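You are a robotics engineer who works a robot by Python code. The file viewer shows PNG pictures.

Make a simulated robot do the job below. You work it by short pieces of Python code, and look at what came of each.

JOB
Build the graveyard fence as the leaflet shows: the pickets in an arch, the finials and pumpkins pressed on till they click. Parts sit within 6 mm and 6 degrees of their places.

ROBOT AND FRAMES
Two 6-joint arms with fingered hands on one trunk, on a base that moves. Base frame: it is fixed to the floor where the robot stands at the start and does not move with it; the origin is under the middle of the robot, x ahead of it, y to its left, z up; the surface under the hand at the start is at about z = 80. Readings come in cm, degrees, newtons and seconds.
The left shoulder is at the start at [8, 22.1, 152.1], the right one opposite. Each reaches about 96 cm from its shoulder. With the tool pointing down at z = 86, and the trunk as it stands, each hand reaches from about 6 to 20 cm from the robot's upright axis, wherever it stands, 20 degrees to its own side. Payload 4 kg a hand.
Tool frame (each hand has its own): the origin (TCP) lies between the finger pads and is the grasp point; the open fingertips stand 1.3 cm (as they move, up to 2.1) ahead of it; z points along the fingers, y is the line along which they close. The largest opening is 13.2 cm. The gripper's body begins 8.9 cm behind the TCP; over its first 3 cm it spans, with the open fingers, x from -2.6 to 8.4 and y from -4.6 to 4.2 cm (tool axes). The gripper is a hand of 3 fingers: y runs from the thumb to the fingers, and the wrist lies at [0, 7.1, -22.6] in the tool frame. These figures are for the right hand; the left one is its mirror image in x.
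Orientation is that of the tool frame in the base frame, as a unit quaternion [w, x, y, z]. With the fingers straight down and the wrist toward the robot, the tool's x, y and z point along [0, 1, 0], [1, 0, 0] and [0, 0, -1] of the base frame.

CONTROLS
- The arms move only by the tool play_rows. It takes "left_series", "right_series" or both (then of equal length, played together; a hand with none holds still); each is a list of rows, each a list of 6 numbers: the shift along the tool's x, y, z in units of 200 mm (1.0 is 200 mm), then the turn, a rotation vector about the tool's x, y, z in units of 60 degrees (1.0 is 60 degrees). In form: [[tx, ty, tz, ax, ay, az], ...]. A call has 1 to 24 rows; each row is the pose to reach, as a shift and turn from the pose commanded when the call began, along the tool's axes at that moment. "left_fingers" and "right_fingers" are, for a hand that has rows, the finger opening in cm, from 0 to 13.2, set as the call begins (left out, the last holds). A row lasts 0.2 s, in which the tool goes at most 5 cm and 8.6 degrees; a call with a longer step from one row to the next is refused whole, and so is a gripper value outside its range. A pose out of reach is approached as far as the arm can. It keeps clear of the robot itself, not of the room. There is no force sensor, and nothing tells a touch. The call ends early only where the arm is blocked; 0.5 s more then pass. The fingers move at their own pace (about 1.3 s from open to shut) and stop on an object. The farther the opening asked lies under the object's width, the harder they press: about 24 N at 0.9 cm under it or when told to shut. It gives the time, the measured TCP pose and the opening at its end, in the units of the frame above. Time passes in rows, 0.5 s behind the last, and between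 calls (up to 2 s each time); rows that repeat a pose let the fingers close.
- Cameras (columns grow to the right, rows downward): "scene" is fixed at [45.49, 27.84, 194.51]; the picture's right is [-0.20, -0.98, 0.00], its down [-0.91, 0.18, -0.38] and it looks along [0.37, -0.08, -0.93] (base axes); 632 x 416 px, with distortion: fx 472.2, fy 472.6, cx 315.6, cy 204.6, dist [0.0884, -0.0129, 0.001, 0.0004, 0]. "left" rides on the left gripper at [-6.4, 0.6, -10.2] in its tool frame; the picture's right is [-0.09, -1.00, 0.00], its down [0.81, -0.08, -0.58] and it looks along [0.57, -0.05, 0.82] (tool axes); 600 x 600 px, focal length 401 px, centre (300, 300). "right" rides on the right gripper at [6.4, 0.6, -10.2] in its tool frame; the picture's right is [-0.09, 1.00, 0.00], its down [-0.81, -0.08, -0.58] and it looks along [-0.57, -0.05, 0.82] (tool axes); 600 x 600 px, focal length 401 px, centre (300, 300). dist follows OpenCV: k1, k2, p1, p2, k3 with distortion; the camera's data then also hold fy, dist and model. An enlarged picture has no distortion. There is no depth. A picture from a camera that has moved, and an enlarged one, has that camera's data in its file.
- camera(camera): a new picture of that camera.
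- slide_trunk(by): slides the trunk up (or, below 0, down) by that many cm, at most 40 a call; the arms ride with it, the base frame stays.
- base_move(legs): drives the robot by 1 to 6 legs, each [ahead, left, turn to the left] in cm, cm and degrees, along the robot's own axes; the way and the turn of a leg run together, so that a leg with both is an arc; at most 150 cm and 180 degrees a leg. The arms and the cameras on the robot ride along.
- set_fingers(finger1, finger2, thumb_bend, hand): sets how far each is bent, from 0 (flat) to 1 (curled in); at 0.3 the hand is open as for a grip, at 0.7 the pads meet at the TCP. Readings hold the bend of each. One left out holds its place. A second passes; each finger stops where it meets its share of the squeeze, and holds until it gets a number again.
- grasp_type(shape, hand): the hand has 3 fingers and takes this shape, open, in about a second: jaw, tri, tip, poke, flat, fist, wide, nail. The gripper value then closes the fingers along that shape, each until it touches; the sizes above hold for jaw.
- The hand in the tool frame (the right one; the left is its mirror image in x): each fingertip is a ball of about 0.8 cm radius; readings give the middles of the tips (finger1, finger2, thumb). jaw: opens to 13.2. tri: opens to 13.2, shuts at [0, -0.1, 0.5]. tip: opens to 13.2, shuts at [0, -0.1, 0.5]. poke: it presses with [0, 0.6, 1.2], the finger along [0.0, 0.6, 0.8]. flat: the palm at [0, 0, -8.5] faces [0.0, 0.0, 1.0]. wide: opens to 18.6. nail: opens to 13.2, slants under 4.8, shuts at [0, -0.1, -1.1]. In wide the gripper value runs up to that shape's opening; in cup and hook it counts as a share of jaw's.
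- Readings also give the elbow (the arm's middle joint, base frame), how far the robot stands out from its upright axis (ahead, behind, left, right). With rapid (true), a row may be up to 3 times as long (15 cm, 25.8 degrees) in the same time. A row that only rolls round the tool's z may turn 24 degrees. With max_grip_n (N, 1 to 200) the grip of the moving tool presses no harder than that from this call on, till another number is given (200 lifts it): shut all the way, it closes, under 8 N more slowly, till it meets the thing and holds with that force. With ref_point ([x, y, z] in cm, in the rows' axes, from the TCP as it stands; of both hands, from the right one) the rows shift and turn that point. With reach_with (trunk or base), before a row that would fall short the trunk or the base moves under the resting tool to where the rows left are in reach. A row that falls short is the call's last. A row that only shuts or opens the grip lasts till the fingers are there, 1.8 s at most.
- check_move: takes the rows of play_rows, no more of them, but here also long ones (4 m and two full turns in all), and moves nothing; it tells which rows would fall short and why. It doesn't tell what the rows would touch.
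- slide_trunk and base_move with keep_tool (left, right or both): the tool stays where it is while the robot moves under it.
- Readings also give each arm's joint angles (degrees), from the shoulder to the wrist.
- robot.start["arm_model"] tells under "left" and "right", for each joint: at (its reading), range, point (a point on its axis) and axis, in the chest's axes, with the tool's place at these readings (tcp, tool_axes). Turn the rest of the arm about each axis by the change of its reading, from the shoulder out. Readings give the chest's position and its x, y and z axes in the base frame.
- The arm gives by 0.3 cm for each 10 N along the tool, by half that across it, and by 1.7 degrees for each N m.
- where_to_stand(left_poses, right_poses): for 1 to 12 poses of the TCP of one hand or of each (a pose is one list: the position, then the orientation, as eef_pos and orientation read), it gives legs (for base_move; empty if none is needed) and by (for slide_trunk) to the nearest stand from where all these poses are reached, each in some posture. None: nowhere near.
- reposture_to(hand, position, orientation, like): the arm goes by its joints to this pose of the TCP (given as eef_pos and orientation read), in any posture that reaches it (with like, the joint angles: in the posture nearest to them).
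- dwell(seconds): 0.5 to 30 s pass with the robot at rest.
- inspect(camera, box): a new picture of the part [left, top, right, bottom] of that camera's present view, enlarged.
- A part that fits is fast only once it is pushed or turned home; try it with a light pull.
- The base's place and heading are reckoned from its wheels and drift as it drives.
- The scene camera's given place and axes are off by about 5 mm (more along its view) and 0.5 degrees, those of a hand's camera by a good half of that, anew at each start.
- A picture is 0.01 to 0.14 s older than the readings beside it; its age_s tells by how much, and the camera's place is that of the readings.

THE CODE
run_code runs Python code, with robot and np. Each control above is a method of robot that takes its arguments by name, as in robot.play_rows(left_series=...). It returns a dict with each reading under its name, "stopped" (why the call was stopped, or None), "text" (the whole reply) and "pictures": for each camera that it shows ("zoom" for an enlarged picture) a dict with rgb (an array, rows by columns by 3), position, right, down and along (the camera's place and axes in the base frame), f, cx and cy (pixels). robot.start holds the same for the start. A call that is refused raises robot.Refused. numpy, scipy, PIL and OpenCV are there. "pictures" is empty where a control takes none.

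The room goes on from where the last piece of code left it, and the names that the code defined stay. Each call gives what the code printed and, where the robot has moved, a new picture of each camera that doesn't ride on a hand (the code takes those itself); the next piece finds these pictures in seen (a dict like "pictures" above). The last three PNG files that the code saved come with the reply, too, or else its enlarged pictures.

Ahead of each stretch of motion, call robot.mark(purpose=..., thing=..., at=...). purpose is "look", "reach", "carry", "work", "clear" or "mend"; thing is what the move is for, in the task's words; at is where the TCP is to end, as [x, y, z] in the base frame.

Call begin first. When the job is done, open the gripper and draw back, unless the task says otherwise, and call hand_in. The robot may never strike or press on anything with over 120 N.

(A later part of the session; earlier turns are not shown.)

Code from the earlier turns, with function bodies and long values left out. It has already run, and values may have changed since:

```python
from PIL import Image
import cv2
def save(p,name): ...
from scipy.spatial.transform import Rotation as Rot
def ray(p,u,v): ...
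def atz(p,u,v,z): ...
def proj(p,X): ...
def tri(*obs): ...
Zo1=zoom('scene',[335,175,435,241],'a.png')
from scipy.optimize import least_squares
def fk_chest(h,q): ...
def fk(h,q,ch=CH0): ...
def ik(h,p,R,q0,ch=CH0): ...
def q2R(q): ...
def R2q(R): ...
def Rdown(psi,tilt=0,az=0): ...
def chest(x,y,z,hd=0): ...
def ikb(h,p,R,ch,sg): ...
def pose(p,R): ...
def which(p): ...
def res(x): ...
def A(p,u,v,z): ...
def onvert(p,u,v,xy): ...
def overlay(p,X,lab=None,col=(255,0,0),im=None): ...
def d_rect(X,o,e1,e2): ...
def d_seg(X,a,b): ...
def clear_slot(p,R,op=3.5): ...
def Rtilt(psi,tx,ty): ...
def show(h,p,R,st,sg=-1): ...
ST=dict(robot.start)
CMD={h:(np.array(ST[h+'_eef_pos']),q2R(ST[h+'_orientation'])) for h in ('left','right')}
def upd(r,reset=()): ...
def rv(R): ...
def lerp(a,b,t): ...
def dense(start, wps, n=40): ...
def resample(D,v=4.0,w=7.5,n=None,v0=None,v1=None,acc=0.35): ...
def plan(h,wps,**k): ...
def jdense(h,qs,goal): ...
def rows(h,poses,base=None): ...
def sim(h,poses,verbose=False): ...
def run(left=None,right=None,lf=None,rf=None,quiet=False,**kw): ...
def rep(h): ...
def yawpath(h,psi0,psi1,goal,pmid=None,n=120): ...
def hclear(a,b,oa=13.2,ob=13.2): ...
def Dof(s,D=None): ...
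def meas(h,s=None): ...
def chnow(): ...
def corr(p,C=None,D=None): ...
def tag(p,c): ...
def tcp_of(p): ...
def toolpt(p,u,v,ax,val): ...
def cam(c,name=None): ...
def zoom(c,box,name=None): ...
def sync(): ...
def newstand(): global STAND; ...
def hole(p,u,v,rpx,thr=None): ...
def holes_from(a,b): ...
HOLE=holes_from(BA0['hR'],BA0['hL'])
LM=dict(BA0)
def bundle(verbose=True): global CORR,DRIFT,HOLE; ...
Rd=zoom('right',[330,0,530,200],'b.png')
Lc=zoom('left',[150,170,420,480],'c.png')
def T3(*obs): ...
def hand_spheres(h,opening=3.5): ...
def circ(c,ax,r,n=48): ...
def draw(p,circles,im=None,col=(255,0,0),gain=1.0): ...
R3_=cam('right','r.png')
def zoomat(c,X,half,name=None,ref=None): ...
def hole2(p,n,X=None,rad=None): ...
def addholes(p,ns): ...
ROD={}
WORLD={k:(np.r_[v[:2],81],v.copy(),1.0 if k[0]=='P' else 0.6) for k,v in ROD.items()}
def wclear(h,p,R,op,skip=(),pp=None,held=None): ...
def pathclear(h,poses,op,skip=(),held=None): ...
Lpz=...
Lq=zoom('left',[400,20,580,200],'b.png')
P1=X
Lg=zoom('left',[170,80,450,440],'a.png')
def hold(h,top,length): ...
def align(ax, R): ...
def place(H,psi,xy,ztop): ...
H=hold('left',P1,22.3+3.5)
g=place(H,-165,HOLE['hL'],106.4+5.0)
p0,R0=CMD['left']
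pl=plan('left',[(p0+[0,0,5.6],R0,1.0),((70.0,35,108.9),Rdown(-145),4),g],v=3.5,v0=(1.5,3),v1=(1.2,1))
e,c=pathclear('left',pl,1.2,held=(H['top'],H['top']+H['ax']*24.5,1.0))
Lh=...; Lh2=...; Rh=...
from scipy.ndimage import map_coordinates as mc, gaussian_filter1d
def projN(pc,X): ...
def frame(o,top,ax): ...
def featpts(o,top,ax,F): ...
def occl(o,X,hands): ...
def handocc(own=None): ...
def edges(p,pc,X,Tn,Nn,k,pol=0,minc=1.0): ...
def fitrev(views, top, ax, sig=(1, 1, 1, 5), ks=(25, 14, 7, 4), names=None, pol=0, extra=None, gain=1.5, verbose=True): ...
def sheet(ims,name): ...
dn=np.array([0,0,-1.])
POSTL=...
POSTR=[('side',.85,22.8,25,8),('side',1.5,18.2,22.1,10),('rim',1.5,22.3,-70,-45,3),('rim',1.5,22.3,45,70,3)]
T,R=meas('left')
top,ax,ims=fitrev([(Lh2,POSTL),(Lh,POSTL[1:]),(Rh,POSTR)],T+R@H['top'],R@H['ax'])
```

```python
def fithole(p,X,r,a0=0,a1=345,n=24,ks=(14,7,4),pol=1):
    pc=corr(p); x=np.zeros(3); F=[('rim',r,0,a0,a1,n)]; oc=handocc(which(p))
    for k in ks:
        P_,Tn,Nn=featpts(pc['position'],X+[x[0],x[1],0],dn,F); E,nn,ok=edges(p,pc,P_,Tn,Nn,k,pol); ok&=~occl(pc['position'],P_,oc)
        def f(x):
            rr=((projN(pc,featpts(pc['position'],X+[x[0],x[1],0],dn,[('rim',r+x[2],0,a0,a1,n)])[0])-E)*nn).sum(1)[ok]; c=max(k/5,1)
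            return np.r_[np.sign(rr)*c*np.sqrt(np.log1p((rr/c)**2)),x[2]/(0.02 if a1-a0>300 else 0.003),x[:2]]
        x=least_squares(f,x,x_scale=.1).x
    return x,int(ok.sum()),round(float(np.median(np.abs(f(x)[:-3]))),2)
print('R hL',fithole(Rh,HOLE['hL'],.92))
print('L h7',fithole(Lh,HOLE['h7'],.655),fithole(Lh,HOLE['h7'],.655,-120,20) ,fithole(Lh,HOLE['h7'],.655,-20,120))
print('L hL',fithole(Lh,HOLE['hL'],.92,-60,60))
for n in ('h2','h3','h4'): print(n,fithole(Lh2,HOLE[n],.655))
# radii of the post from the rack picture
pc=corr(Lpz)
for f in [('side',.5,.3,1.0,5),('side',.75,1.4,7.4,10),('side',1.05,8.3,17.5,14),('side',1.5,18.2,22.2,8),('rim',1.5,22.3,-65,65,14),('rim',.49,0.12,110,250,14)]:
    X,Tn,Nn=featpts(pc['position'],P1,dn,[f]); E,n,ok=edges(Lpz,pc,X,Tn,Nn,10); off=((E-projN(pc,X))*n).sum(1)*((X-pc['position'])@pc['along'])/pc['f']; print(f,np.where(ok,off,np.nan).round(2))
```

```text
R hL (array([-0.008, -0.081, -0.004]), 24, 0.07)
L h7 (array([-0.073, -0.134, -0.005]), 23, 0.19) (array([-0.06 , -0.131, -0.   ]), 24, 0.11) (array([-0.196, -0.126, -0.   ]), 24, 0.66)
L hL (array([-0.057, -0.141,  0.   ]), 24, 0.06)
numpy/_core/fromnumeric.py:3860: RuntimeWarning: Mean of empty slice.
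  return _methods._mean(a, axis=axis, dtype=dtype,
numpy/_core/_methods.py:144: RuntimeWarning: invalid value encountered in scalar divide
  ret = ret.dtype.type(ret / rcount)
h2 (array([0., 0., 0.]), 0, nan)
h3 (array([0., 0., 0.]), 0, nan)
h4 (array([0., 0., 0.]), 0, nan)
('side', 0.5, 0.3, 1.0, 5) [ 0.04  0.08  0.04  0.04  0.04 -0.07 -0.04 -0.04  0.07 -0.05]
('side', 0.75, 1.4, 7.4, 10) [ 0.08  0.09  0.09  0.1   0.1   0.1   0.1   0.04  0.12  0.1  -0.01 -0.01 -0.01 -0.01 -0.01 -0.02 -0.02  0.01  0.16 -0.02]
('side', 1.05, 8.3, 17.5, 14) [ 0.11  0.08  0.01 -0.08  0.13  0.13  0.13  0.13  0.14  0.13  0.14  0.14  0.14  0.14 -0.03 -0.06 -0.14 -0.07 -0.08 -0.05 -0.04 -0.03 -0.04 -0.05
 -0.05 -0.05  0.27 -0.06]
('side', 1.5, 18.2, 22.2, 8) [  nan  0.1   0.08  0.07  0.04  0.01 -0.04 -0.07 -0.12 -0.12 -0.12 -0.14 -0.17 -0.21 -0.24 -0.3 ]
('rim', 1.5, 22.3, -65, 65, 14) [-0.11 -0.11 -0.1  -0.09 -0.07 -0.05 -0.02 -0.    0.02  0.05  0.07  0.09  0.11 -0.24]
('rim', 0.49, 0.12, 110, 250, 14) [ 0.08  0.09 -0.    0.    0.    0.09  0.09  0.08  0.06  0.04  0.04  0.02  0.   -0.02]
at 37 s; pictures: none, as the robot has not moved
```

```python
_corr=corr
def corr(p,C=None,D=None):
    d=_corr(p,C,D)
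    if C is None and 'shift' in p: d['position']=d['position']+p['shift']
    return d
def localise(ps,p,items):
    # items: (X,r,a0,a1); shifts the pictures ps (same camera pose) so that those holes fit
    for q in ps: q.pop('shift',None)
    xs=[fithole(p,X,r,a0,a1) for X,r,a0,a1 in items]; print('holes',[(x[:2].round(3),n,m) for x,n,m in xs])
    s=-np.mean([x[:2] for x,n,m in xs if n>8 and m<0.6],axis=0)
    for q in ps: q['shift']=np.r_[s,0]
    return s
localise([Lh,Lh2],Lh,[(HOLE['hL'],.92,-60,60),(HOLE['h7'],.655,-120,20)])
localise([Rh],Rh,[(HOLE['hL'],.92,0,345)])
POSTL=[('rim',.5,0.12,110,250,14),('side',.79,1.4,7.4,10),('side',1.09,8.3,17.5,14),('side',1.49,18.2,22.2,8),('rim',1.49,22.3,-65,65,14)]
POSTR=[('side',.85,22.8,25,8),('side',1.49,18.2,22.1,10),('rim',1.49,22.3,-75,-50,3),('rim',1.49,22.3,50,75,3)]
for vs in ([(Lh2,POSTL),(Lh,POSTL[1:])],[(Lh2,POSTL),(Lh,POSTL[1:]),(Rh,POSTR)]):
    top,ax,ims=fitrev(vs,top,ax); print(top,ax,R.T@(top-T),R.T@ax)
    for h in (22.3,25.3): print(h,top+ax*h-HOLE['hL'])
ims[2]=draw(Rh,[(top+ax*25.3,ax,.75),(top+ax*22.3,ax,1.49),(top+ax*18.0,ax,1.49)],im=ims[2],col=(0,255,0))
sheet(ims,'a.png')
```

```text
holes [(array([-0.057, -0.141]), 24, 0.06), (array([-0.06 , -0.131]), 24, 0.11)]
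holes [(array([-0.008, -0.081]), 24, 0.07)]
fit [(75, 0.37), (60, 0.32)] shift [ 0.18 -0.29 -0.47 -0.28 -0.96]
[ 71.582  22.118 111.163] [ 0.022  0.018 -1.   ] [ 0.205  0.346 -2.889] [-0.014 -0.027  1.   ]
22.3 [0.399 0.05  4.787]
25.3 [0.467 0.104 1.788]
fit [(82, 0.31), (65, 0.19), (39, 1.96)] shift [-0.04  0.23  0.24  0.09  0.52]
[ 71.543  22.348 111.408] [ 0.024  0.009 -1.   ] [-0.027  0.324 -3.134] [-0.005 -0.026  1.   ]
22.3 [0.397 0.079 5.029]
25.3 [0.469 0.106 2.03 ]
at 37 s; pictures: a.png
```

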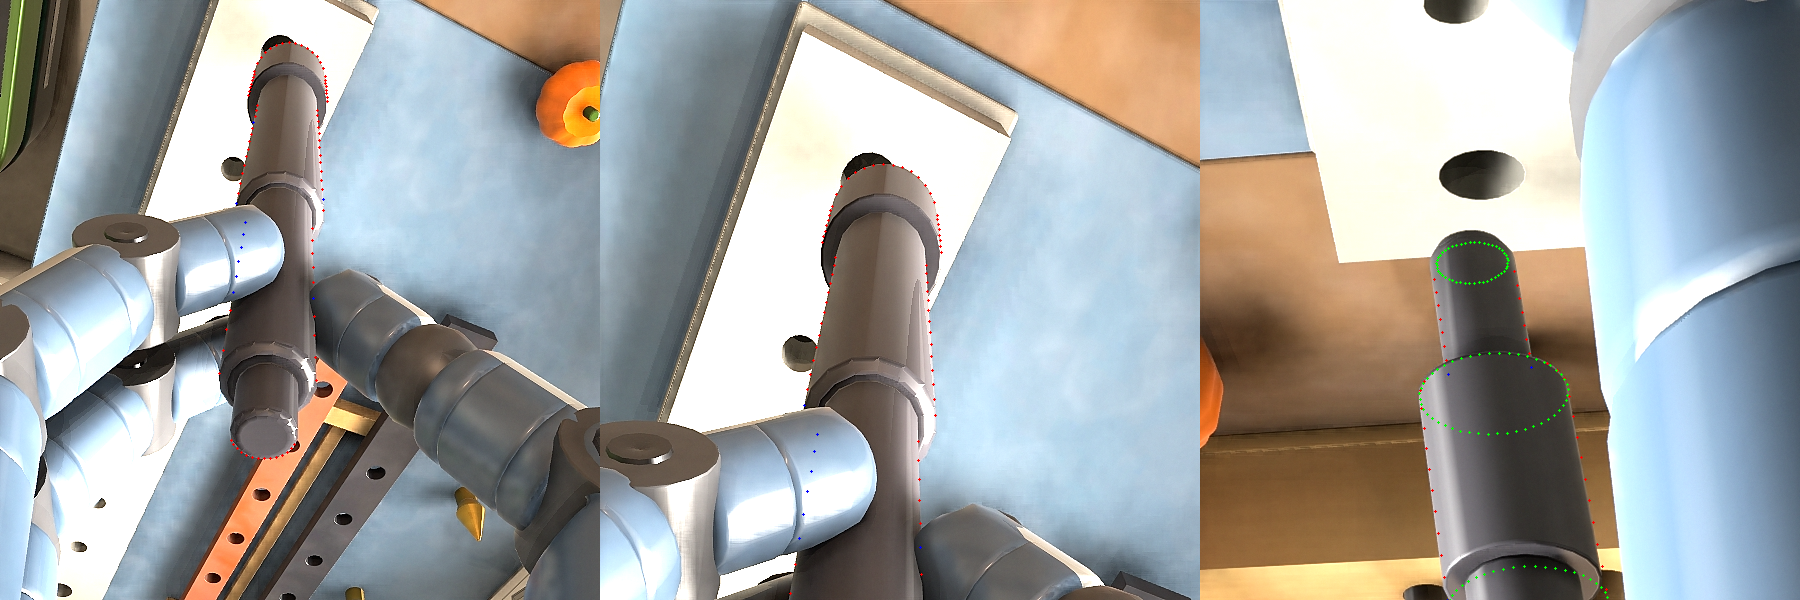

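```python
def retarget(h,top,ax,xy,ztop,dpsi=0):
    # pose of the tool that stands the held rod upright with its top at (xy, ztop)
    T,R=meas(h); Hh=dict(top=R.T@(top-T),ax=R.T@ax); R2=align(Hh['ax'],Rot.from_euler('z',dpsi,degrees=True).as_matrix()@R)
    return (np.r_[xy[:2],ztop]-R2@Hh['top'],R2),Hh
sync()
g,H=retarget('left',top,ax,HOLE['hL'],84.09+25.65+0.45,dpsi=4)
pl=plan('left',[g],v=0.8,w=2); sim('left',pl)
run(left=pl)
def lookpost(n,H,extra_r=True):
    T,R=meas('left'); a=zoom('left',[170,40,450,440]); b=zoom('left',[220,50,380,210])
    nb={'hL':'h7','hR':'h1'}[n]
    return T,R,a,b
T,R,Lh2,Lh=lookpost('hL',H); Rh=zoomat('right',HOLE['hL']+[0,0,3],50)
localise([Lh,Lh2],Lh,[(HOLE['h7'],.655,-120,20)]); localise([Rh],Rh,[(HOLE['hL'],.92,-80,80)])
POSTR=[('side',.85,22.8,25.2,8),('side',1.49,18.6,22.1,10),('rim',1.49,22.3,-75,-50,3),('rim',1.49,22.3,50,75,3)]
top,ax,ims=fitrev([(Lh2,POSTL),(Lh,POSTL[2:]),(Rh,POSTR)],T+R@H['top'],R@H['ax'],sig=(.3,.3,.1,3),ks=(12,7,4)); print(top-HOLE['hL'],ax,'bottom',top+ax*25.65-HOLE['hL']); sheet(ims,'a.png')
```

```text
left 4 rows; maxerr 0.0 min [  -2.   23.  127.  -14. -113. -171.] max [  -2.   23.  129.  -12. -113. -168.] maxstep 1.0
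left t 38.5 pos [ 71.794  22.497 107.044] err [-0.13 -0.01 -0.01] [0.33 0.27 0.1 ] open 0.77 q [  -2.   23.  128.  -14. -114. -169.] chest z 135.02
holes [(array([-0.017, -0.056]), 24, 0.06)]
holes [(array([0.026, 0.149]), 24, 0.14)]
fit [(82, 0.37), (56, 0.12), (35, 1.15)] shift [0.09 0.   0.   0.34 0.03]
[-0.027 -0.024 26.104] [ 0.001  0.005 -1.   ] bottom [0.004 0.111 0.454]
at 39 s; pictures: scene, a.png
```

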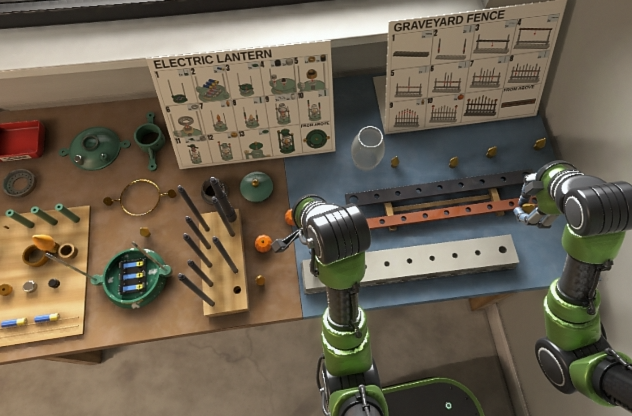

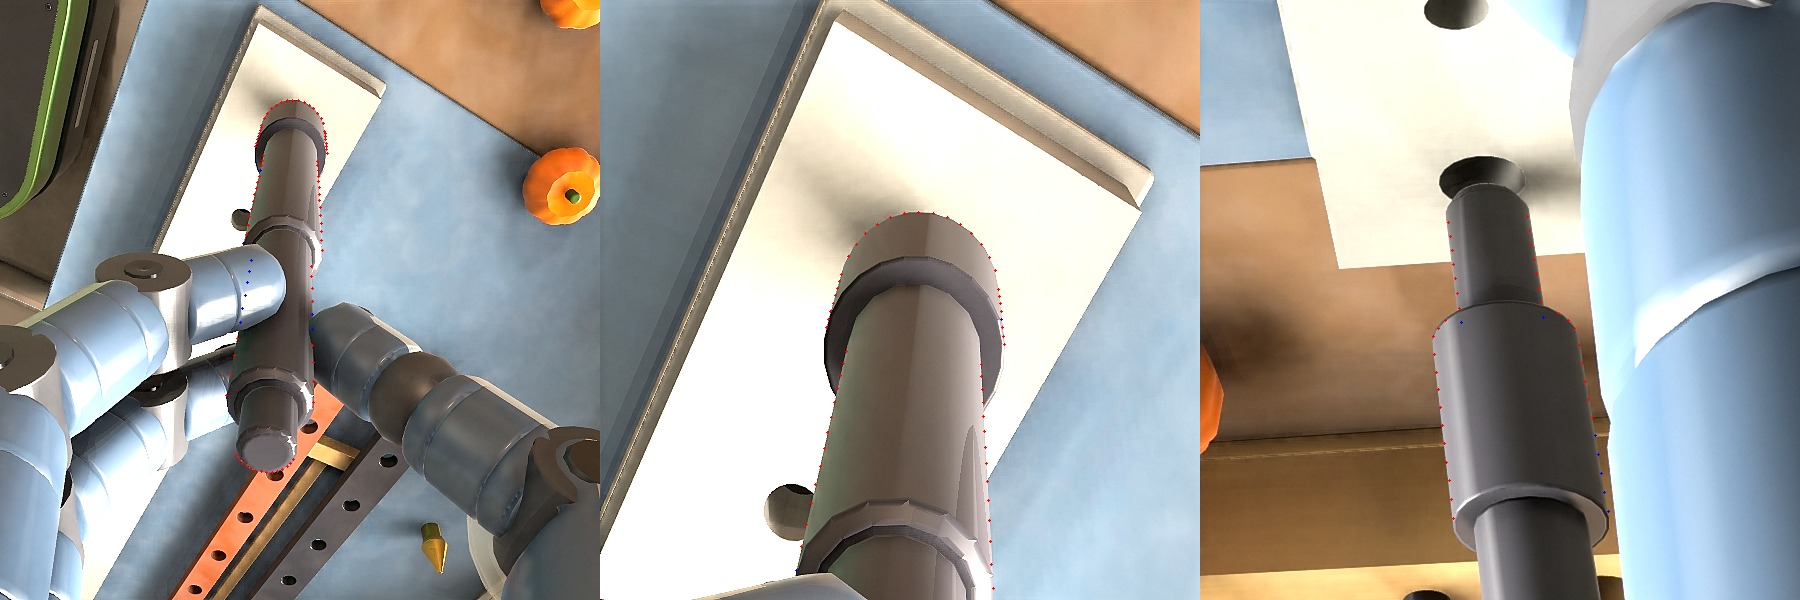

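```python
p0,R0=CMD['left']
pl=plan('left',[(p0+[0,-0.1,-0.4],R0),(p0+[0.02,-0.04,-3.82],R0)],v=0.9)
run(left=pl); print(ST['left_fingertips'])
Lh2=zoom('left',[170,40,450,440]); Rh=zoomat('right',HOLE['hL']+[0,0,3],50); sheet([Lh2['rgb'],Rh['rgb']],'a.png')
```

```text
left t 40.0 pos [ 71.984  22.678 103.374] err [0.04 0.21 0.14] [0.33 0.27 0.1 ] open 0.77 q [  -2.   18.  127.  -14. -108. -167.] chest z 135.03
[[-1.2, 0.95, 0.49], [1.23, 1.05, 0.54], [0.01, -1.17, 0.38]]
at 40 s; pictures: scene, a.png
```

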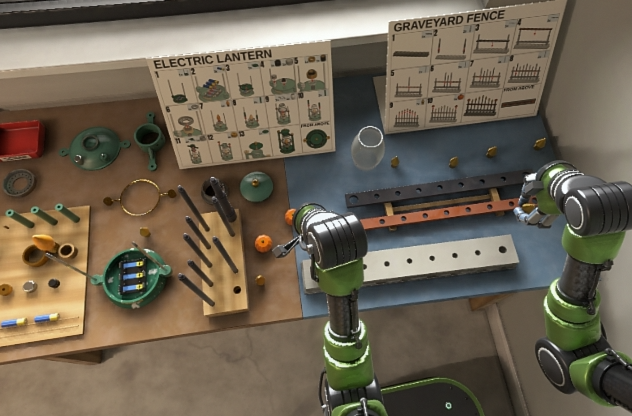

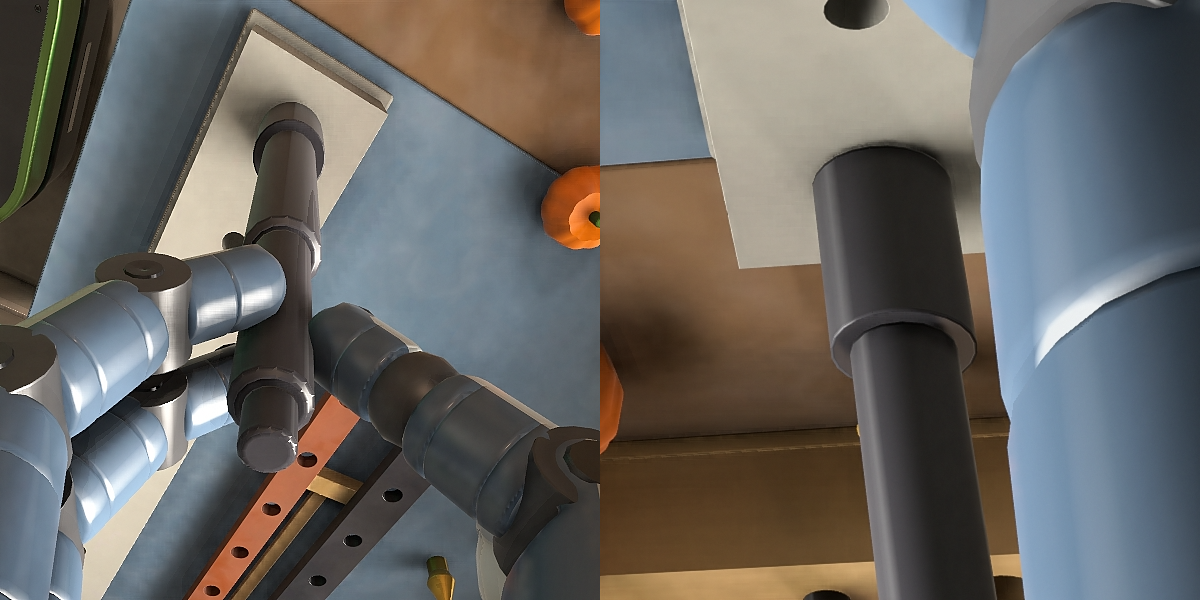

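```python
print(Rh['position'],Rh['along'],Rh['raw'][0],R3_['position'],R3_['along'],R3_['raw'][0])
robot.mark(purpose='clear',thing='first post',at=[72,22.6,108.5])
run(left=[CMD['left']],lf=3.4)
POST={'L':np.r_[HOLE['hL'][:2],106.4]}
WORLD['postL']=(np.r_[HOLE['hL'][:2],84],np.r_[HOLE['hL'][:2],105.8],0.8)
sync(); p0,R0=CMD['left']
Rp=Rdown(-112); pre=np.r_[ROD['P2'][:2],108.6]-0.27*Rp[:,1]
pl=plan('left',[(p0+[0,0,5.2],R0,1.5),((87.5,30,109),Rdown(-122),6),(pre,Rp)],v=4,v0=(1.8,3),v1=(1.2,2))
e,c=pathclear('left',pl,3.4,skip=('postL',)); print(min(wclear('left',p,R,3.4) for p,R in pl))
gr=(np.array([50,-28,90.]),Rdown(150))
pr=plan('right',[((58,-26,98),Rdown(158),6),gr],v=3,n=len(pl)); e2,c2=pathclear('right',pr,1.0)
print(robot.check_move(left_series=rows('left',pl),right_series=rows('right',pr))['text'])
```

```text
[ 67.94 -25.99 116.56] [ 0.234  0.554 -0.799] [ 70.68 -19.93 106.68] [ 68.09 -25.97 116.46] [ 0.23   0.553 -0.801] [ 70.68 -19.91 106.67]
left t 41.2 pos [ 72.094  22.538 103.304] err [0.15 0.08 0.07] [0.33 0.27 0.1 ] open 3.62 q [  -2.   18.  126.  -14. -107. -167.] chest z 135.02
left 14 rows; maxerr 0.0 min [  -2.   19.   75.  -33. -113. -169.] max [  11.   51.  126.  -14.  -99. -137.] maxstep 8.0
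  clearance 0.85 ('P2', 10)
(np.float64(0.7372732049768549), 'postL')
right 14 rows; maxerr 0.1 min [  -6.  -30.  133.  -14. -108. -169.] max [   8.   17.  147.  -13.  -79. -160.] maxstep 5.0
  clearance 9.72 ('wall', 13)
right hand would fall short: row 9, 10, 11, 12, 13 (row 9: joint 3 at its end (1 is at the shoulder); short by 0.9 cm and 1.0 degrees; another posture of the arm reaches the last pose; with reach_with the robot looks for a place from which the rows are in reach)
left fingertips at the last pose, as now bent (base frame): [[88.0, 38.2, 108.0], [90.2, 37.2, 108.0], [91.0, 42.3, 108.2]]
right fingertips at the last pose, as now bent (base frame): [[48.2, -28.7, 89.4], [50.1, -27.1, 89.4], [50.9, -28.9, 89.6]]
at 41 s; pictures: scene
```

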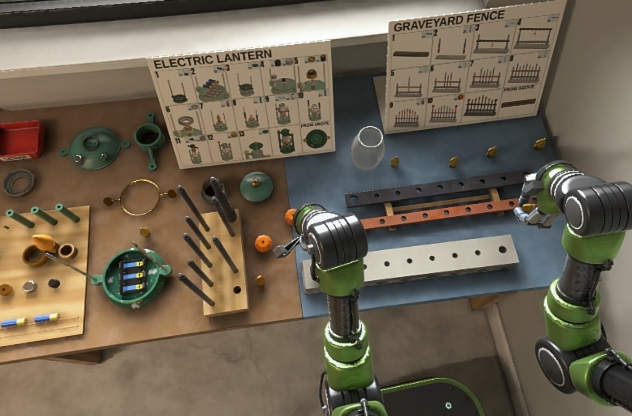

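```python
gr=(np.array([52,-29,88.]),Rdown(150))
pr=plan('right',[((63,-24,93),Rdown(158),8),gr],v=3,n=len(pl)); e2,c2=pathclear('right',pr,1.0)
t=robot.check_move(left_series=rows('left',pl),right_series=rows('right',pr))['text']; print(t)
if 'short' not in t:
    robot.mark(purpose='reach',thing='second post in the rack',at=[89.9,40.5,103.3])
    run(left=pl,right=pr); sync()
    Lpz=zoom('left',[170,60,450,340],'a.png'); S2=zoom('scene',[290,225,380,290],'b.png')
```

```text
right 14 rows; maxerr 0.0 min [  -7.  -27.  133.  -15. -107. -169.] max [  10.   17.  141.  -13.  -76. -161.] maxstep 4.0
  clearance 8.88 ('wall', 13)
every row is in reach
left fingertips at the last pose, as now bent (base frame): [[88.0, 38.2, 108.0], [90.2, 37.2, 108.0], [91.0, 42.3, 108.2]]
right fingertips at the last pose, as now bent (base frame): [[50.2, -29.7, 87.4], [52.2, -28.1, 87.4], [52.9, -29.9, 87.6]]
left t 44.7 pos [ 89.99   40.771 108.504] err [-0.01  0.05 -0.1 ] [-0.16 -0.2  -0.47] open 3.63 q [  12.   50.   77.  -33. -100. -138.] chest z 135.02
right t 44.7 pos [ 52.042 -28.716  87.934] err [ 0.04  0.28 -0.07] [-0.21  0.14  0.27] open 0.61 q [  10.  -28.  142.  -13.  -76. -161.] chest z 135.02
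at 45 s; pictures: scene, a.png, b.png
```

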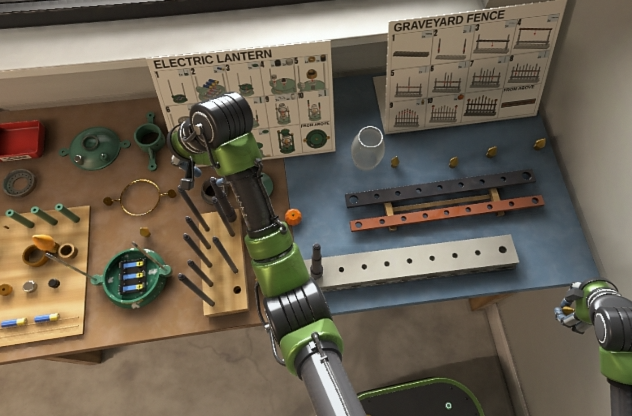

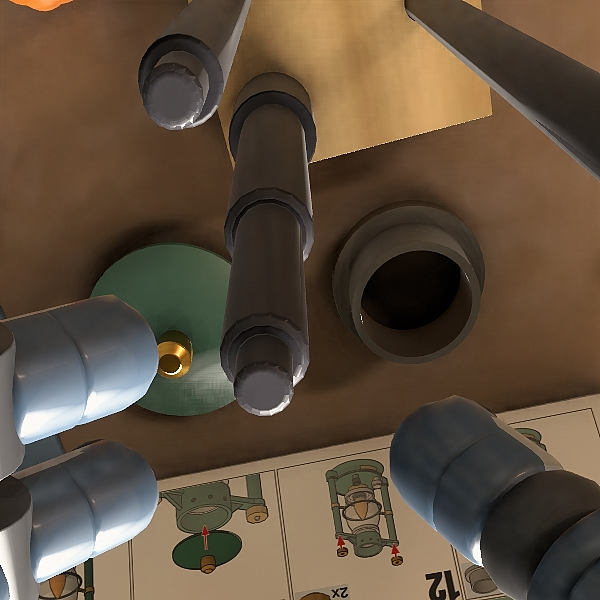

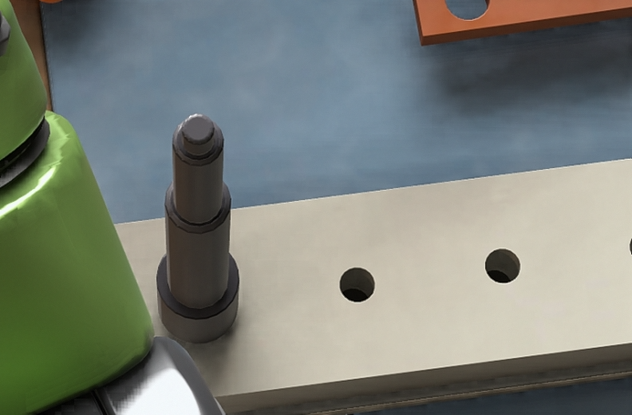

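```python
top,ax,ims=fitrev([(Lpz,POSTL)],np.r_[ROD['P2'][:2],106.25],dn,sig=(.5,.5,.03,.2)); print(top,ax,ROD['P2'])
print('postL top',A(S2,198,129,106.4),HOLE['hL'])
P2=top.copy(); pg=np.r_[P2[:2],103.3]-0.27*Rp[:,1]
pl=plan('left',[(pg,Rp)],v=1.8); e,c=pathclear('left',pl,3.5,('P2',))
if c>0.8 and np.linalg.norm(top[:2]-ROD['P2'][:2])<0.4:
    run(left=pl); run(left=[CMD['left']],lf=0,max_grip_n=12); print(ST['left_fingertips'])
    Lg=zoom('left',[170,80,450,440]); sheet([ims[0],Lg['rgb']],'a.png')
```

```text
fit [(91, 0.33)] shift [ 0.17 -0.16  0.01 -0.04 -0.07]
[ 90.07   40.316 106.258] [-0.001  0.001 -1.   ] [ 89.903  40.473 106.315]
postL top [ 71.672  22.441 106.4  ] [71.682 22.465 84.085]
left 5 rows; maxerr 0.0 min [  11.   47.   73.  -33.  -98. -136.] max [  12.   50.   75.  -33.  -94. -133.] maxstep 1.0
  clearance 1.94 ('R4', 1)
left t 46.2 pos [ 90.091  40.482 103.334] err [-0.08 -0.08  0.03] [-0.23  0.04  0.12] open 3.63 q [  11.   46.   75.  -32.  -95. -134.] chest z 135.07
left t 48.2 pos [ 90.34   40.583 103.334] err [0.17 0.02 0.03] [-0.23  0.04  0.12] open 0.78 q [  11.   46.   75.  -32.  -95. -134.] chest z 135.06
[[-1.22, 1.22, 0.55], [1.25, 0.83, 0.47], [0.07, -1.17, 0.25]]
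at 48 s; pictures: scene, a.png
```

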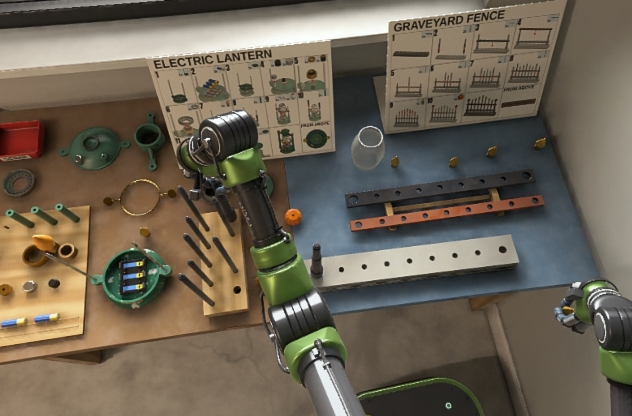

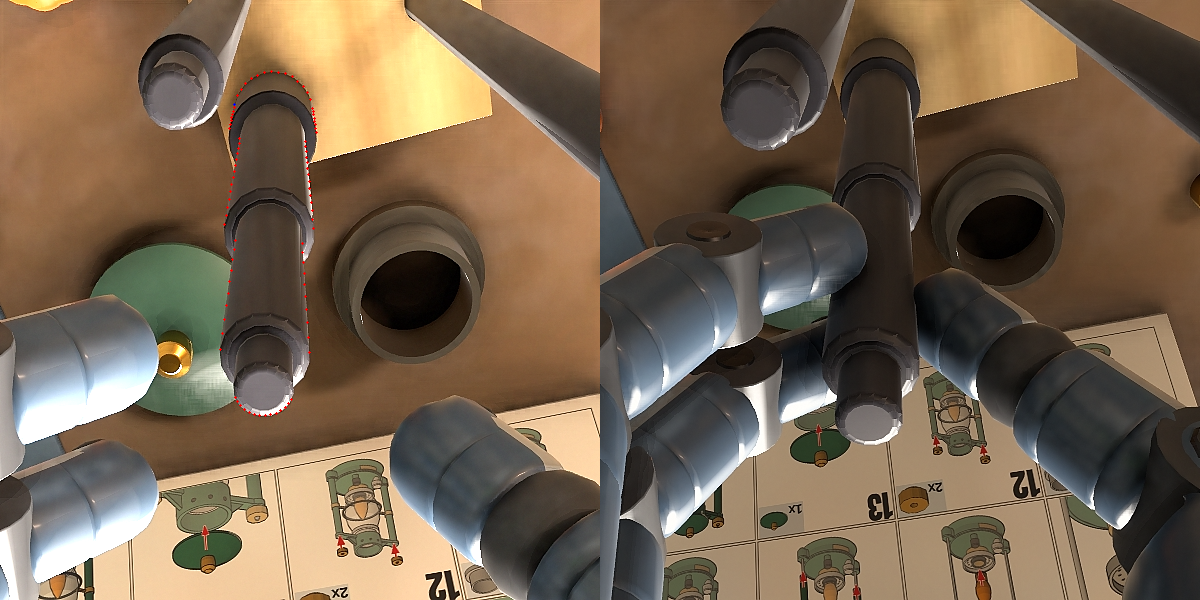

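```python
T,R=meas('left'); top,ax,ims=fitrev([(Lg,POSTL)],P2,dn,sig=(.5,.5,.03,.3)); H=dict(top=R.T@(top-T),ax=R.T@ax); print(H)
g=place(H,-178,HOLE['hR'],84.09+25.65+1.6)
p0,R0=CMD['left']; del WORLD['P2'],WORLD['P2c']
pl=plan('left',[(p0+[0,0,5.8],R0,1.0),((86,20,109.2),Rdown(-135),12),g],v=4.2,v0=(1.5,3),v1=(1.2,1))
e,c=pathclear('left',pl,1.2,held=(H['top'],H['top']+H['ax']*24.5,1.0)); print(min(hclear(a,CMD['right'],1,1) for a in pl))
def lookrod(H,F,loc,zbox=None,sig=(.25,.25,.08,3),ks=(25,14,7,4),extra_views=()):
    T,R=meas('left'); a=zoom('left',[130,0,490,440]); b=zoom('left',zbox or [200,0,400,200])
    localise([a,b],b,loc)
    top,ax,ims=fitrev([(a,F),(b,F[1:])]+list(extra_views),T+R@H['top']+b['shift'],R@H['ax'],sig=sig,ks=ks); sheet(ims,'a.png')
    return top,ax,a,b
if e<0.15 and c>0.5:
    robot.mark(purpose='carry',thing='second post to the right end hole of the base',at=[float(x) for x in g[0]-[0,0,5]])
    run(left=pl); print(ST['left_fingertips'])
    top,ax,La,Lb=lookrod(H,POSTL,[(HOLE['h1'],.655,0,345)]); print(top-HOLE['hR'],ax,'bottom',top+ax*25.65-HOLE['hR'])
```

```text
fit [(81, 0.63)] shift [-0.08  0.02  0.   -0.02 -0.3 ]
{'top': array([-0.227,  0.368, -2.928]), 'ax': array([-0.003, -0.009,  1.   ])}
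left 23 rows; maxerr 0.0 min [ -52.   38.   73.  -34. -110. -146.] max [  11.   51.  102.  -32.  -95. -134.] maxstep 5.0
  clearance 1.99 ('R4', 0)
12.59456294858052
left t 54.0 pos [ 69.165 -22.906 108.244] err [ 0.37 -0.28 -0.17] [-0.14  0.15  0.7 ] open 0.67 q [ -52.   44.   88.  -32. -104. -141.] chest z 134.98
[[-1.17, 1.09, 0.48], [1.25, 0.56, 0.42], [-0.01, -1.18, 0.45]]
holes [(array([-0.207,  0.069]), 24, 0.08)]
fit [(83, 0.34), (57, 0.39)] shift [-0.14  0.03  0.19  0.04 -0.08]
[ 0.434 -0.313 27.279] [-0.002 -0.001 -1.   ] bottom [ 0.385 -0.339  1.629]
at 54 s; pictures: scene, a.png
```

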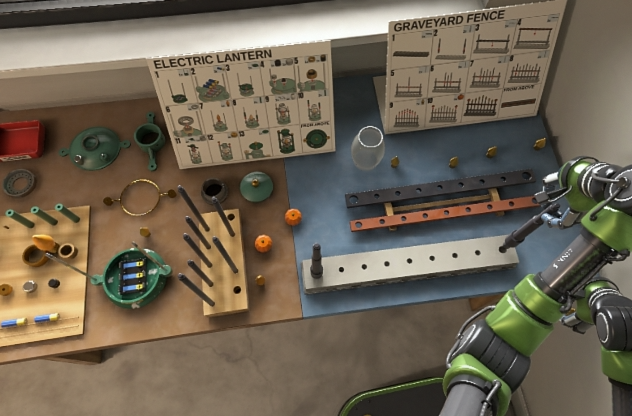

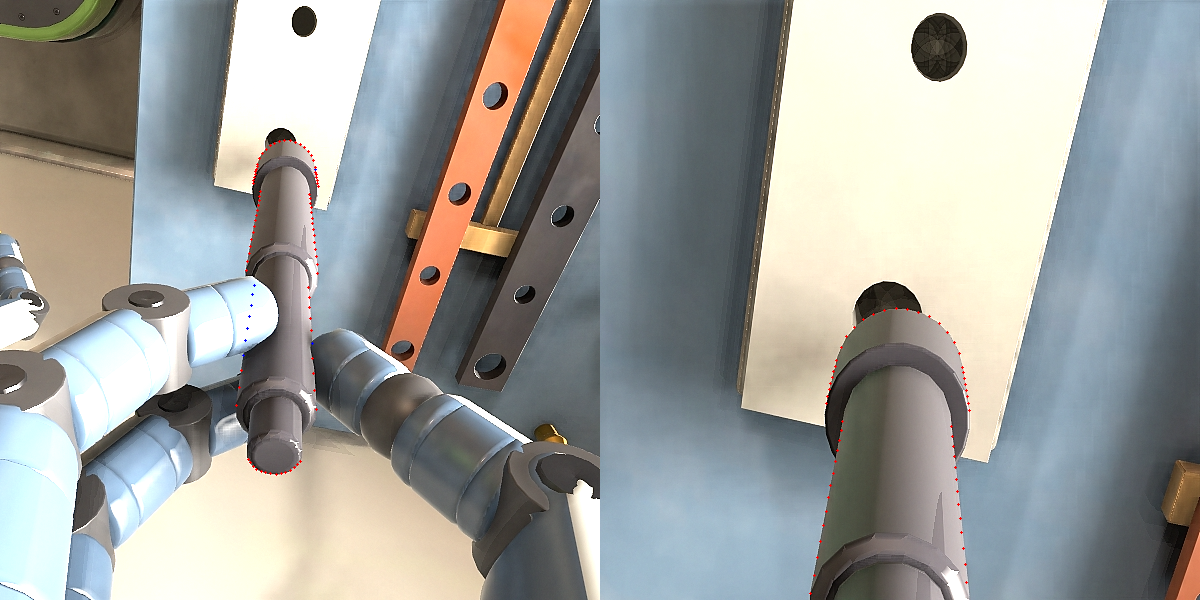

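```python
print(fithole(Lb,HOLE['hR'],.92,-60,60))
def nudge(h,d,R=None,v=0.8):
    p0,R0=CMD[h]; return plan(h,[(p0+np.array(d),R0 if R is None else R)],v=v,w=2)
T,R=meas('left'); H=dict(top=R.T@(top-Lb['shift']-T),ax=R.T@ax)
b=top+ax*25.65-HOLE['hR']
run(left=nudge('left',[-b[0],-b[1],0.45-b[2]]))
Sh=zoomat('scene',HOLE['hR']+[0,0,3],24)
localise([Sh],Sh,[(HOLE['h1'],.655,0,345)])
top,ax,La,Lb=lookrod(H,POSTL,[(HOLE['h1'],.655,0,345)],ks=(12,7,4),extra_views=[(Sh,POSTR+[('side',1.09,12,17.5,8)])]); print(top-HOLE['hR'],ax,'bottom',top+ax*25.65-HOLE['hR'])
```

```text
(array([-0.012,  0.012,  0.   ]), 24, 0.1)
left t 55.0 pos [ 68.804 -22.538 107.144] err [ 0.39 -0.25 -0.09] [-0.14  0.15  0.7 ] open 0.67 q [ -52.   42.   89.  -32. -104. -141.] chest z 134.98
holes [(array([-0.013, -0.013]), 24, 0.06)]
holes [(array([ 0.026, -0.015]), 24, 0.08)]
fit [(82, 0.25), (53, 0.2), (50, 0.43)] shift [0.2  0.07 0.05 0.17 0.27]
[ 0.039  0.207 26.226] [ 0.001 -0.006 -1.   ] bottom [0.066 0.059 0.576]
at 55 s; pictures: scene, a.png
```

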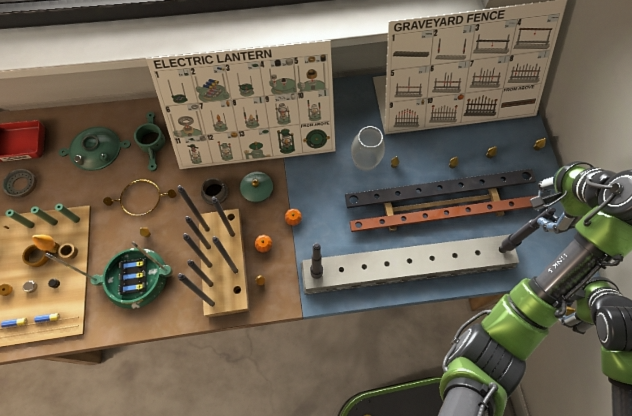

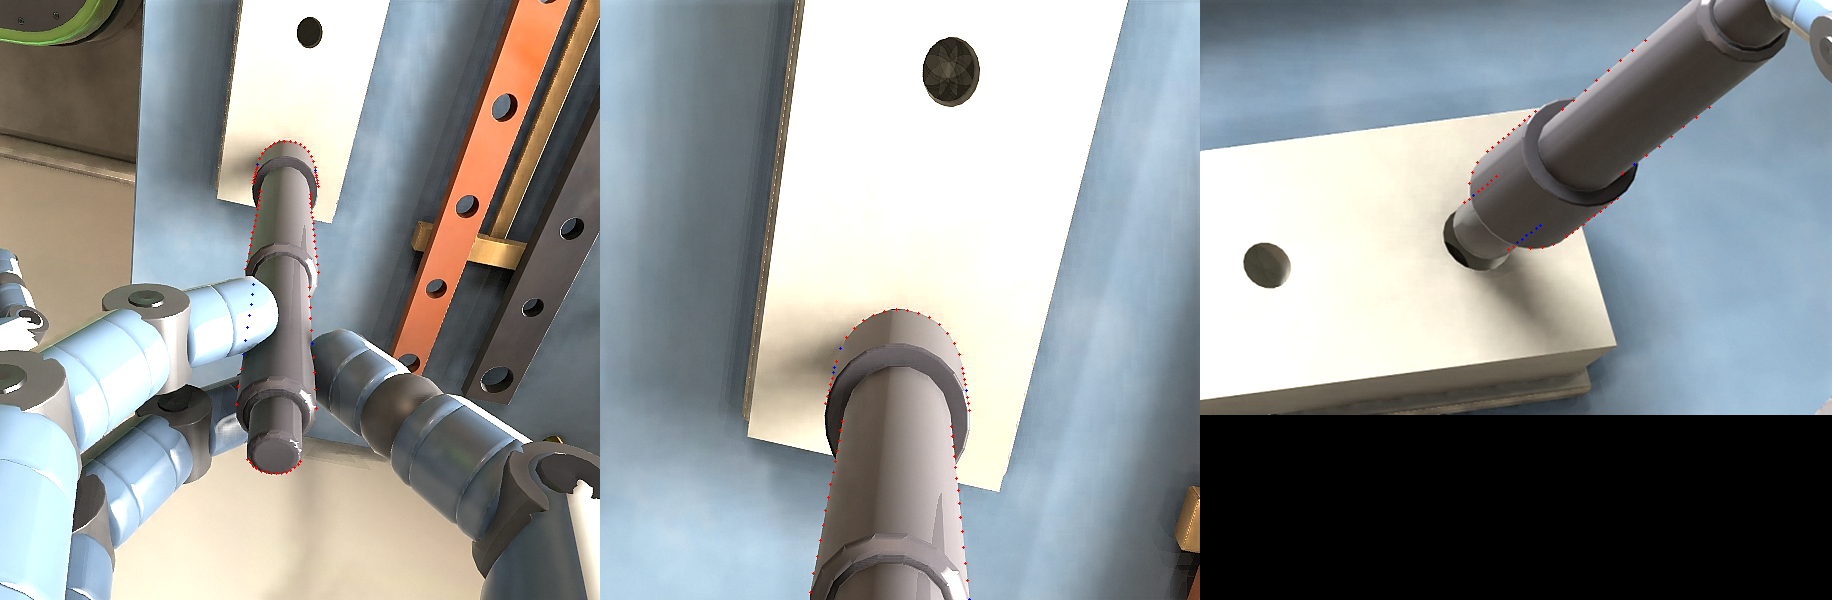

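```python
p0,R0=CMD['left']
run(left=plan('left',[(p0+[-0.06,-0.06,-0.5],R0),(p0+[-0.05,-0.1,-3.88],R0)],v=0.9)); print(ST['left_fingertips'])
Sh=zoomat('scene',HOLE['hR']+[0,0,3],24); La=zoom('left',[130,0,490,440]); sheet([La['rgb'],Sh['rgb']],'a.png')
```

```text
left t 56.4 pos [ 68.714 -22.518 103.514] err [ 0.35 -0.13  0.16] [-0.22  0.23  0.7 ] open 0.67 q [ -52.   39.   88.  -32. -100. -138.] chest z 134.98
[[-1.17, 1.09, 0.48], [1.25, 0.56, 0.42], [-0.01, -1.18, 0.45]]
at 56 s; pictures: scene, a.png
```

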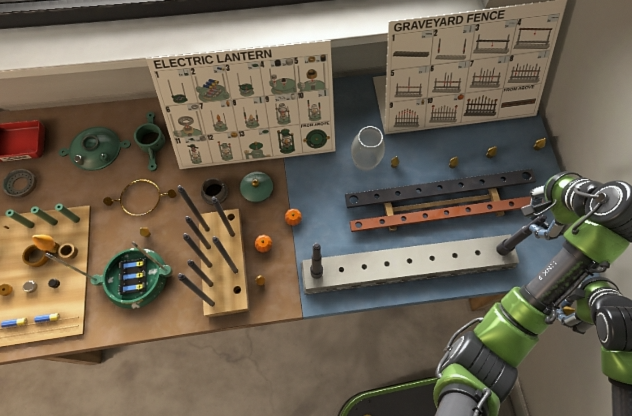

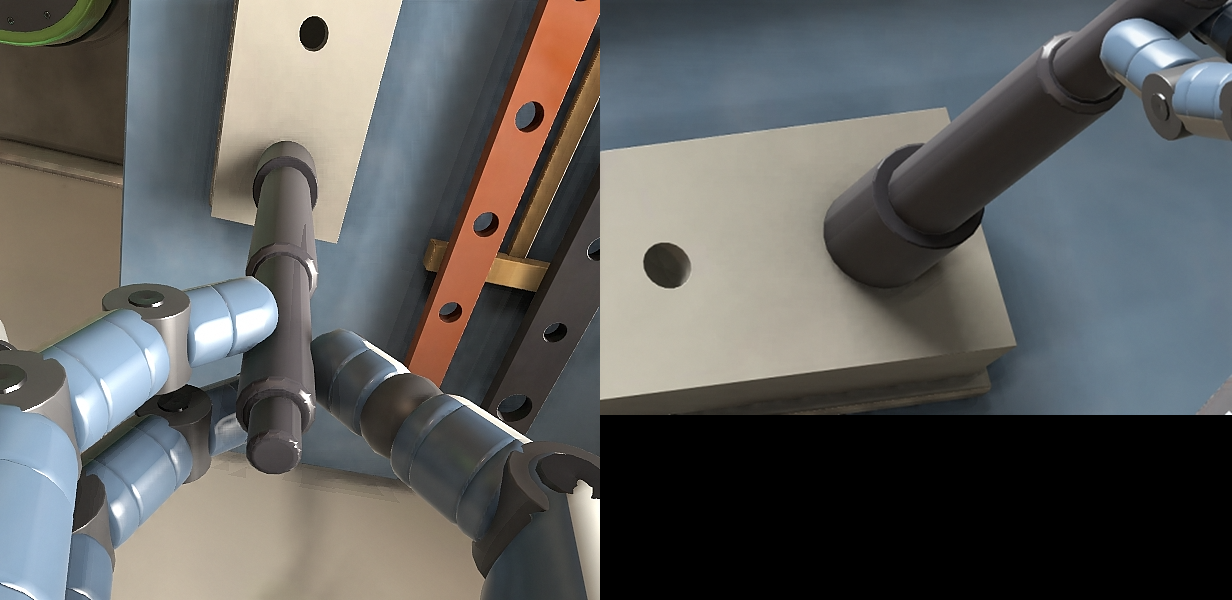

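```python
zt=LM['o2'][2]; print('top',zt,LM['bL'],LM['bR'],LM['oL'],LM['oR'])
a,b=A(Rd,93,580,zt),A(Rd,196,584,zt); print('black w',np.linalg.norm(a-b),(a+b)/2)
a,b=A(Rd,308,590,zt),A(Rd,381,591,zt); print('orange w',np.linalg.norm(a-b),(a+b)/2)
print('thick',onvert(Rd,301,581,a))
for n,r in (('bL',1.2),('oL',.9)): print(n,fithole(Rd,np.r_[LM[n][:2],zt],r,pol=0,ks=(8,5,3)))
Lr=zoom('left',[370,160,530,320],'b.png')
Sr=zoom('scene',[380,185,430,235],'c.png')
print('bar',T3((Rd,335,197),(Lc,218,181)),T3((Rd,299,195),(Lc,240,190)))
print('bar top edges',[A(Rd,u,v,z).round(2) for z in (80.8,81.2,81.6) for u,v in ((335,197),(299,195),(377,0),(335,0))])
print([A(Zo1,u,v,z).round(2) for z in (80.8,81.2,81.6) for u,v in ((365,205),(368,228))])
```

```text
top 82.64205151156487 [88.871  9.172 82.603] [ 86.28  -35.645  82.826] [81.888  9.575 82.642] [ 79.358 -35.413  82.642]
black w 3.5951784636971293 [88.929 11.124 82.642]
orange w 2.5526112975458712 [81.925 11.538 82.642]
thick [83.242 11.531 81.849]
bL (array([ 0.021, -0.01 , -0.026]), 24, 0.16)
oL (array([ 0.004, -0.01 , -0.022]), 24, 0.12)
bar (array([83.776, -0.291, 80.516]), [0.37, 0.37]) (array([85.241, -0.372, 81.09 ]), [0.14, 0.14])
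bar top edges [array([84.21, -0.2 , 80.8 ]), array([85.29, -0.27, 80.8 ]), array([84.05, -4.92, 80.8 ]), array([85.2 , -4.93, 80.8 ]), array([84.33, -0.27, 81.2 ]), array([85.41, -0.33, 81.2 ]), array([84.17, -4.94, 81.2 ]), array([85.31, -4.95, 81.2 ]), array([84.45, -0.33, 81.6 ]), array([85.52, -0.4 , 81.6 ]), array([84.3 , -4.96, 81.6 ]), array([85.42, -4.97, 81.6 ])]
[array([85.3 , -0.46, 80.8 ]), array([84.29, -0.31, 80.8 ]), array([85.16, -0.36, 81.2 ]), array([84.15, -0.21, 81.2 ]), array([85.02, -0.26, 81.6 ]), array([84.02, -0.12, 81.6 ])]
at 56 s; pictures: b.png, c.png
```

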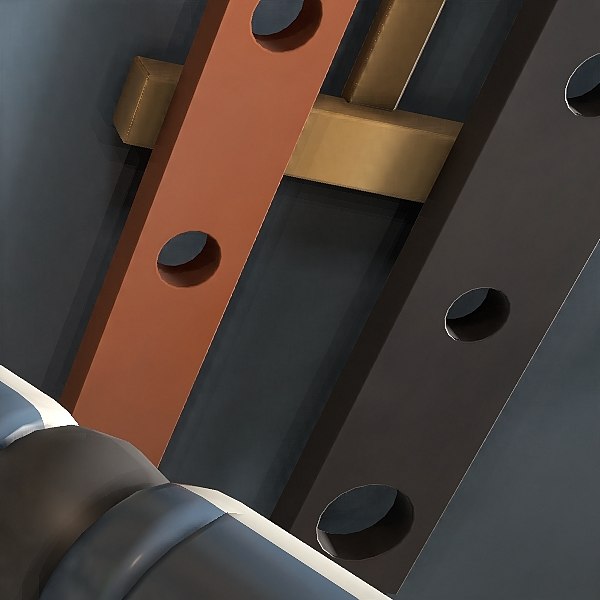

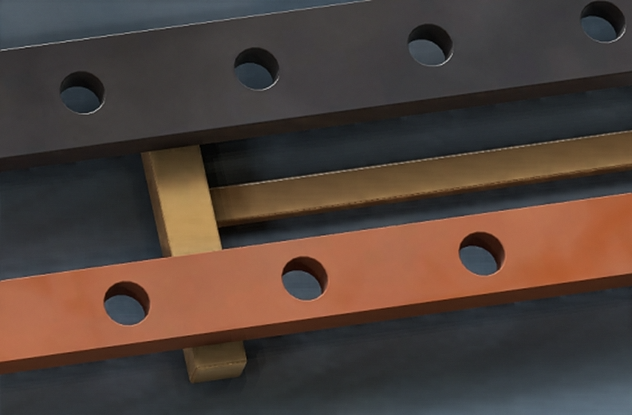

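```python
robot.mark(purpose='clear',thing='second post',at=[68.7,-22.5,108.7])
run(left=[CMD['left']],lf=5.0); sync()
WORLD['postR']=(np.r_[HOLE['hR'][:2],84],np.r_[HOLE['hR'][:2],105.8],0.8)
for n in ('F4','F5','F6','F7'): WORLD[n]=(np.r_[LM[n][:2],81],np.r_[LM[n][:2],84],1.1)
bc=(LM['bL']+LM['bR'])/2; bdir=np.degrees(np.arctan2(*(LM['bL']-LM['bR'])[:2])); print(bc,bdir)
Rb_=Rdown(180-bdir); pre=np.r_[bc[:2],87.0]
p0,R0=CMD['left']
pl=plan('left',[(p0+[0,0,5.3],R0,1.2),((78,-16,108),Rb_,6),(pre+[0,0,5],Rb_,3),(pre,Rb_)],v=4,v0=(1.8,3),v1=(1.5,2))
e,c=pathclear('left',pl+[(np.r_[bc[:2],82.65],Rb_)],5.0)
if e<0.15 and c>0.5:
    robot.mark(purpose='reach',thing='black lower rail',at=[float(bc[0]),float(bc[1]),82.65])
    run(left=pl); sync()
    Lk=cam('left','l.png'); Lk2=zoom('left',[150,0,450,300],'a.png')
```

```text
left t 57.8 pos [ 68.604 -22.609 103.324] err [ 0.24 -0.22 -0.03] [-0.14  0.15  0.7 ] open 5.03 q [ -52.   39.   88.  -32. -100. -138.] chest z 134.98
[ 87.575 -13.237  82.714] 3.3095897756037584
left 15 rows; maxerr 0.0 min [ -52.   40.   38.  -32. -104. -151.] max [ -33.   47.   88.  -20.  -51. -138.] maxstep 10.0
  clearance 0.66 ('postR', 3)
left t 61.2 pos [ 87.781 -13.249  86.964] err [ 0.21 -0.01 -0.04] [ 0.32 -0.17 -0.23] open 5.09 q [ -33.   44.   50.  -22.  -60. -145.] chest z 134.97
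at 61 s; pictures: scene, l.png, a.png
```

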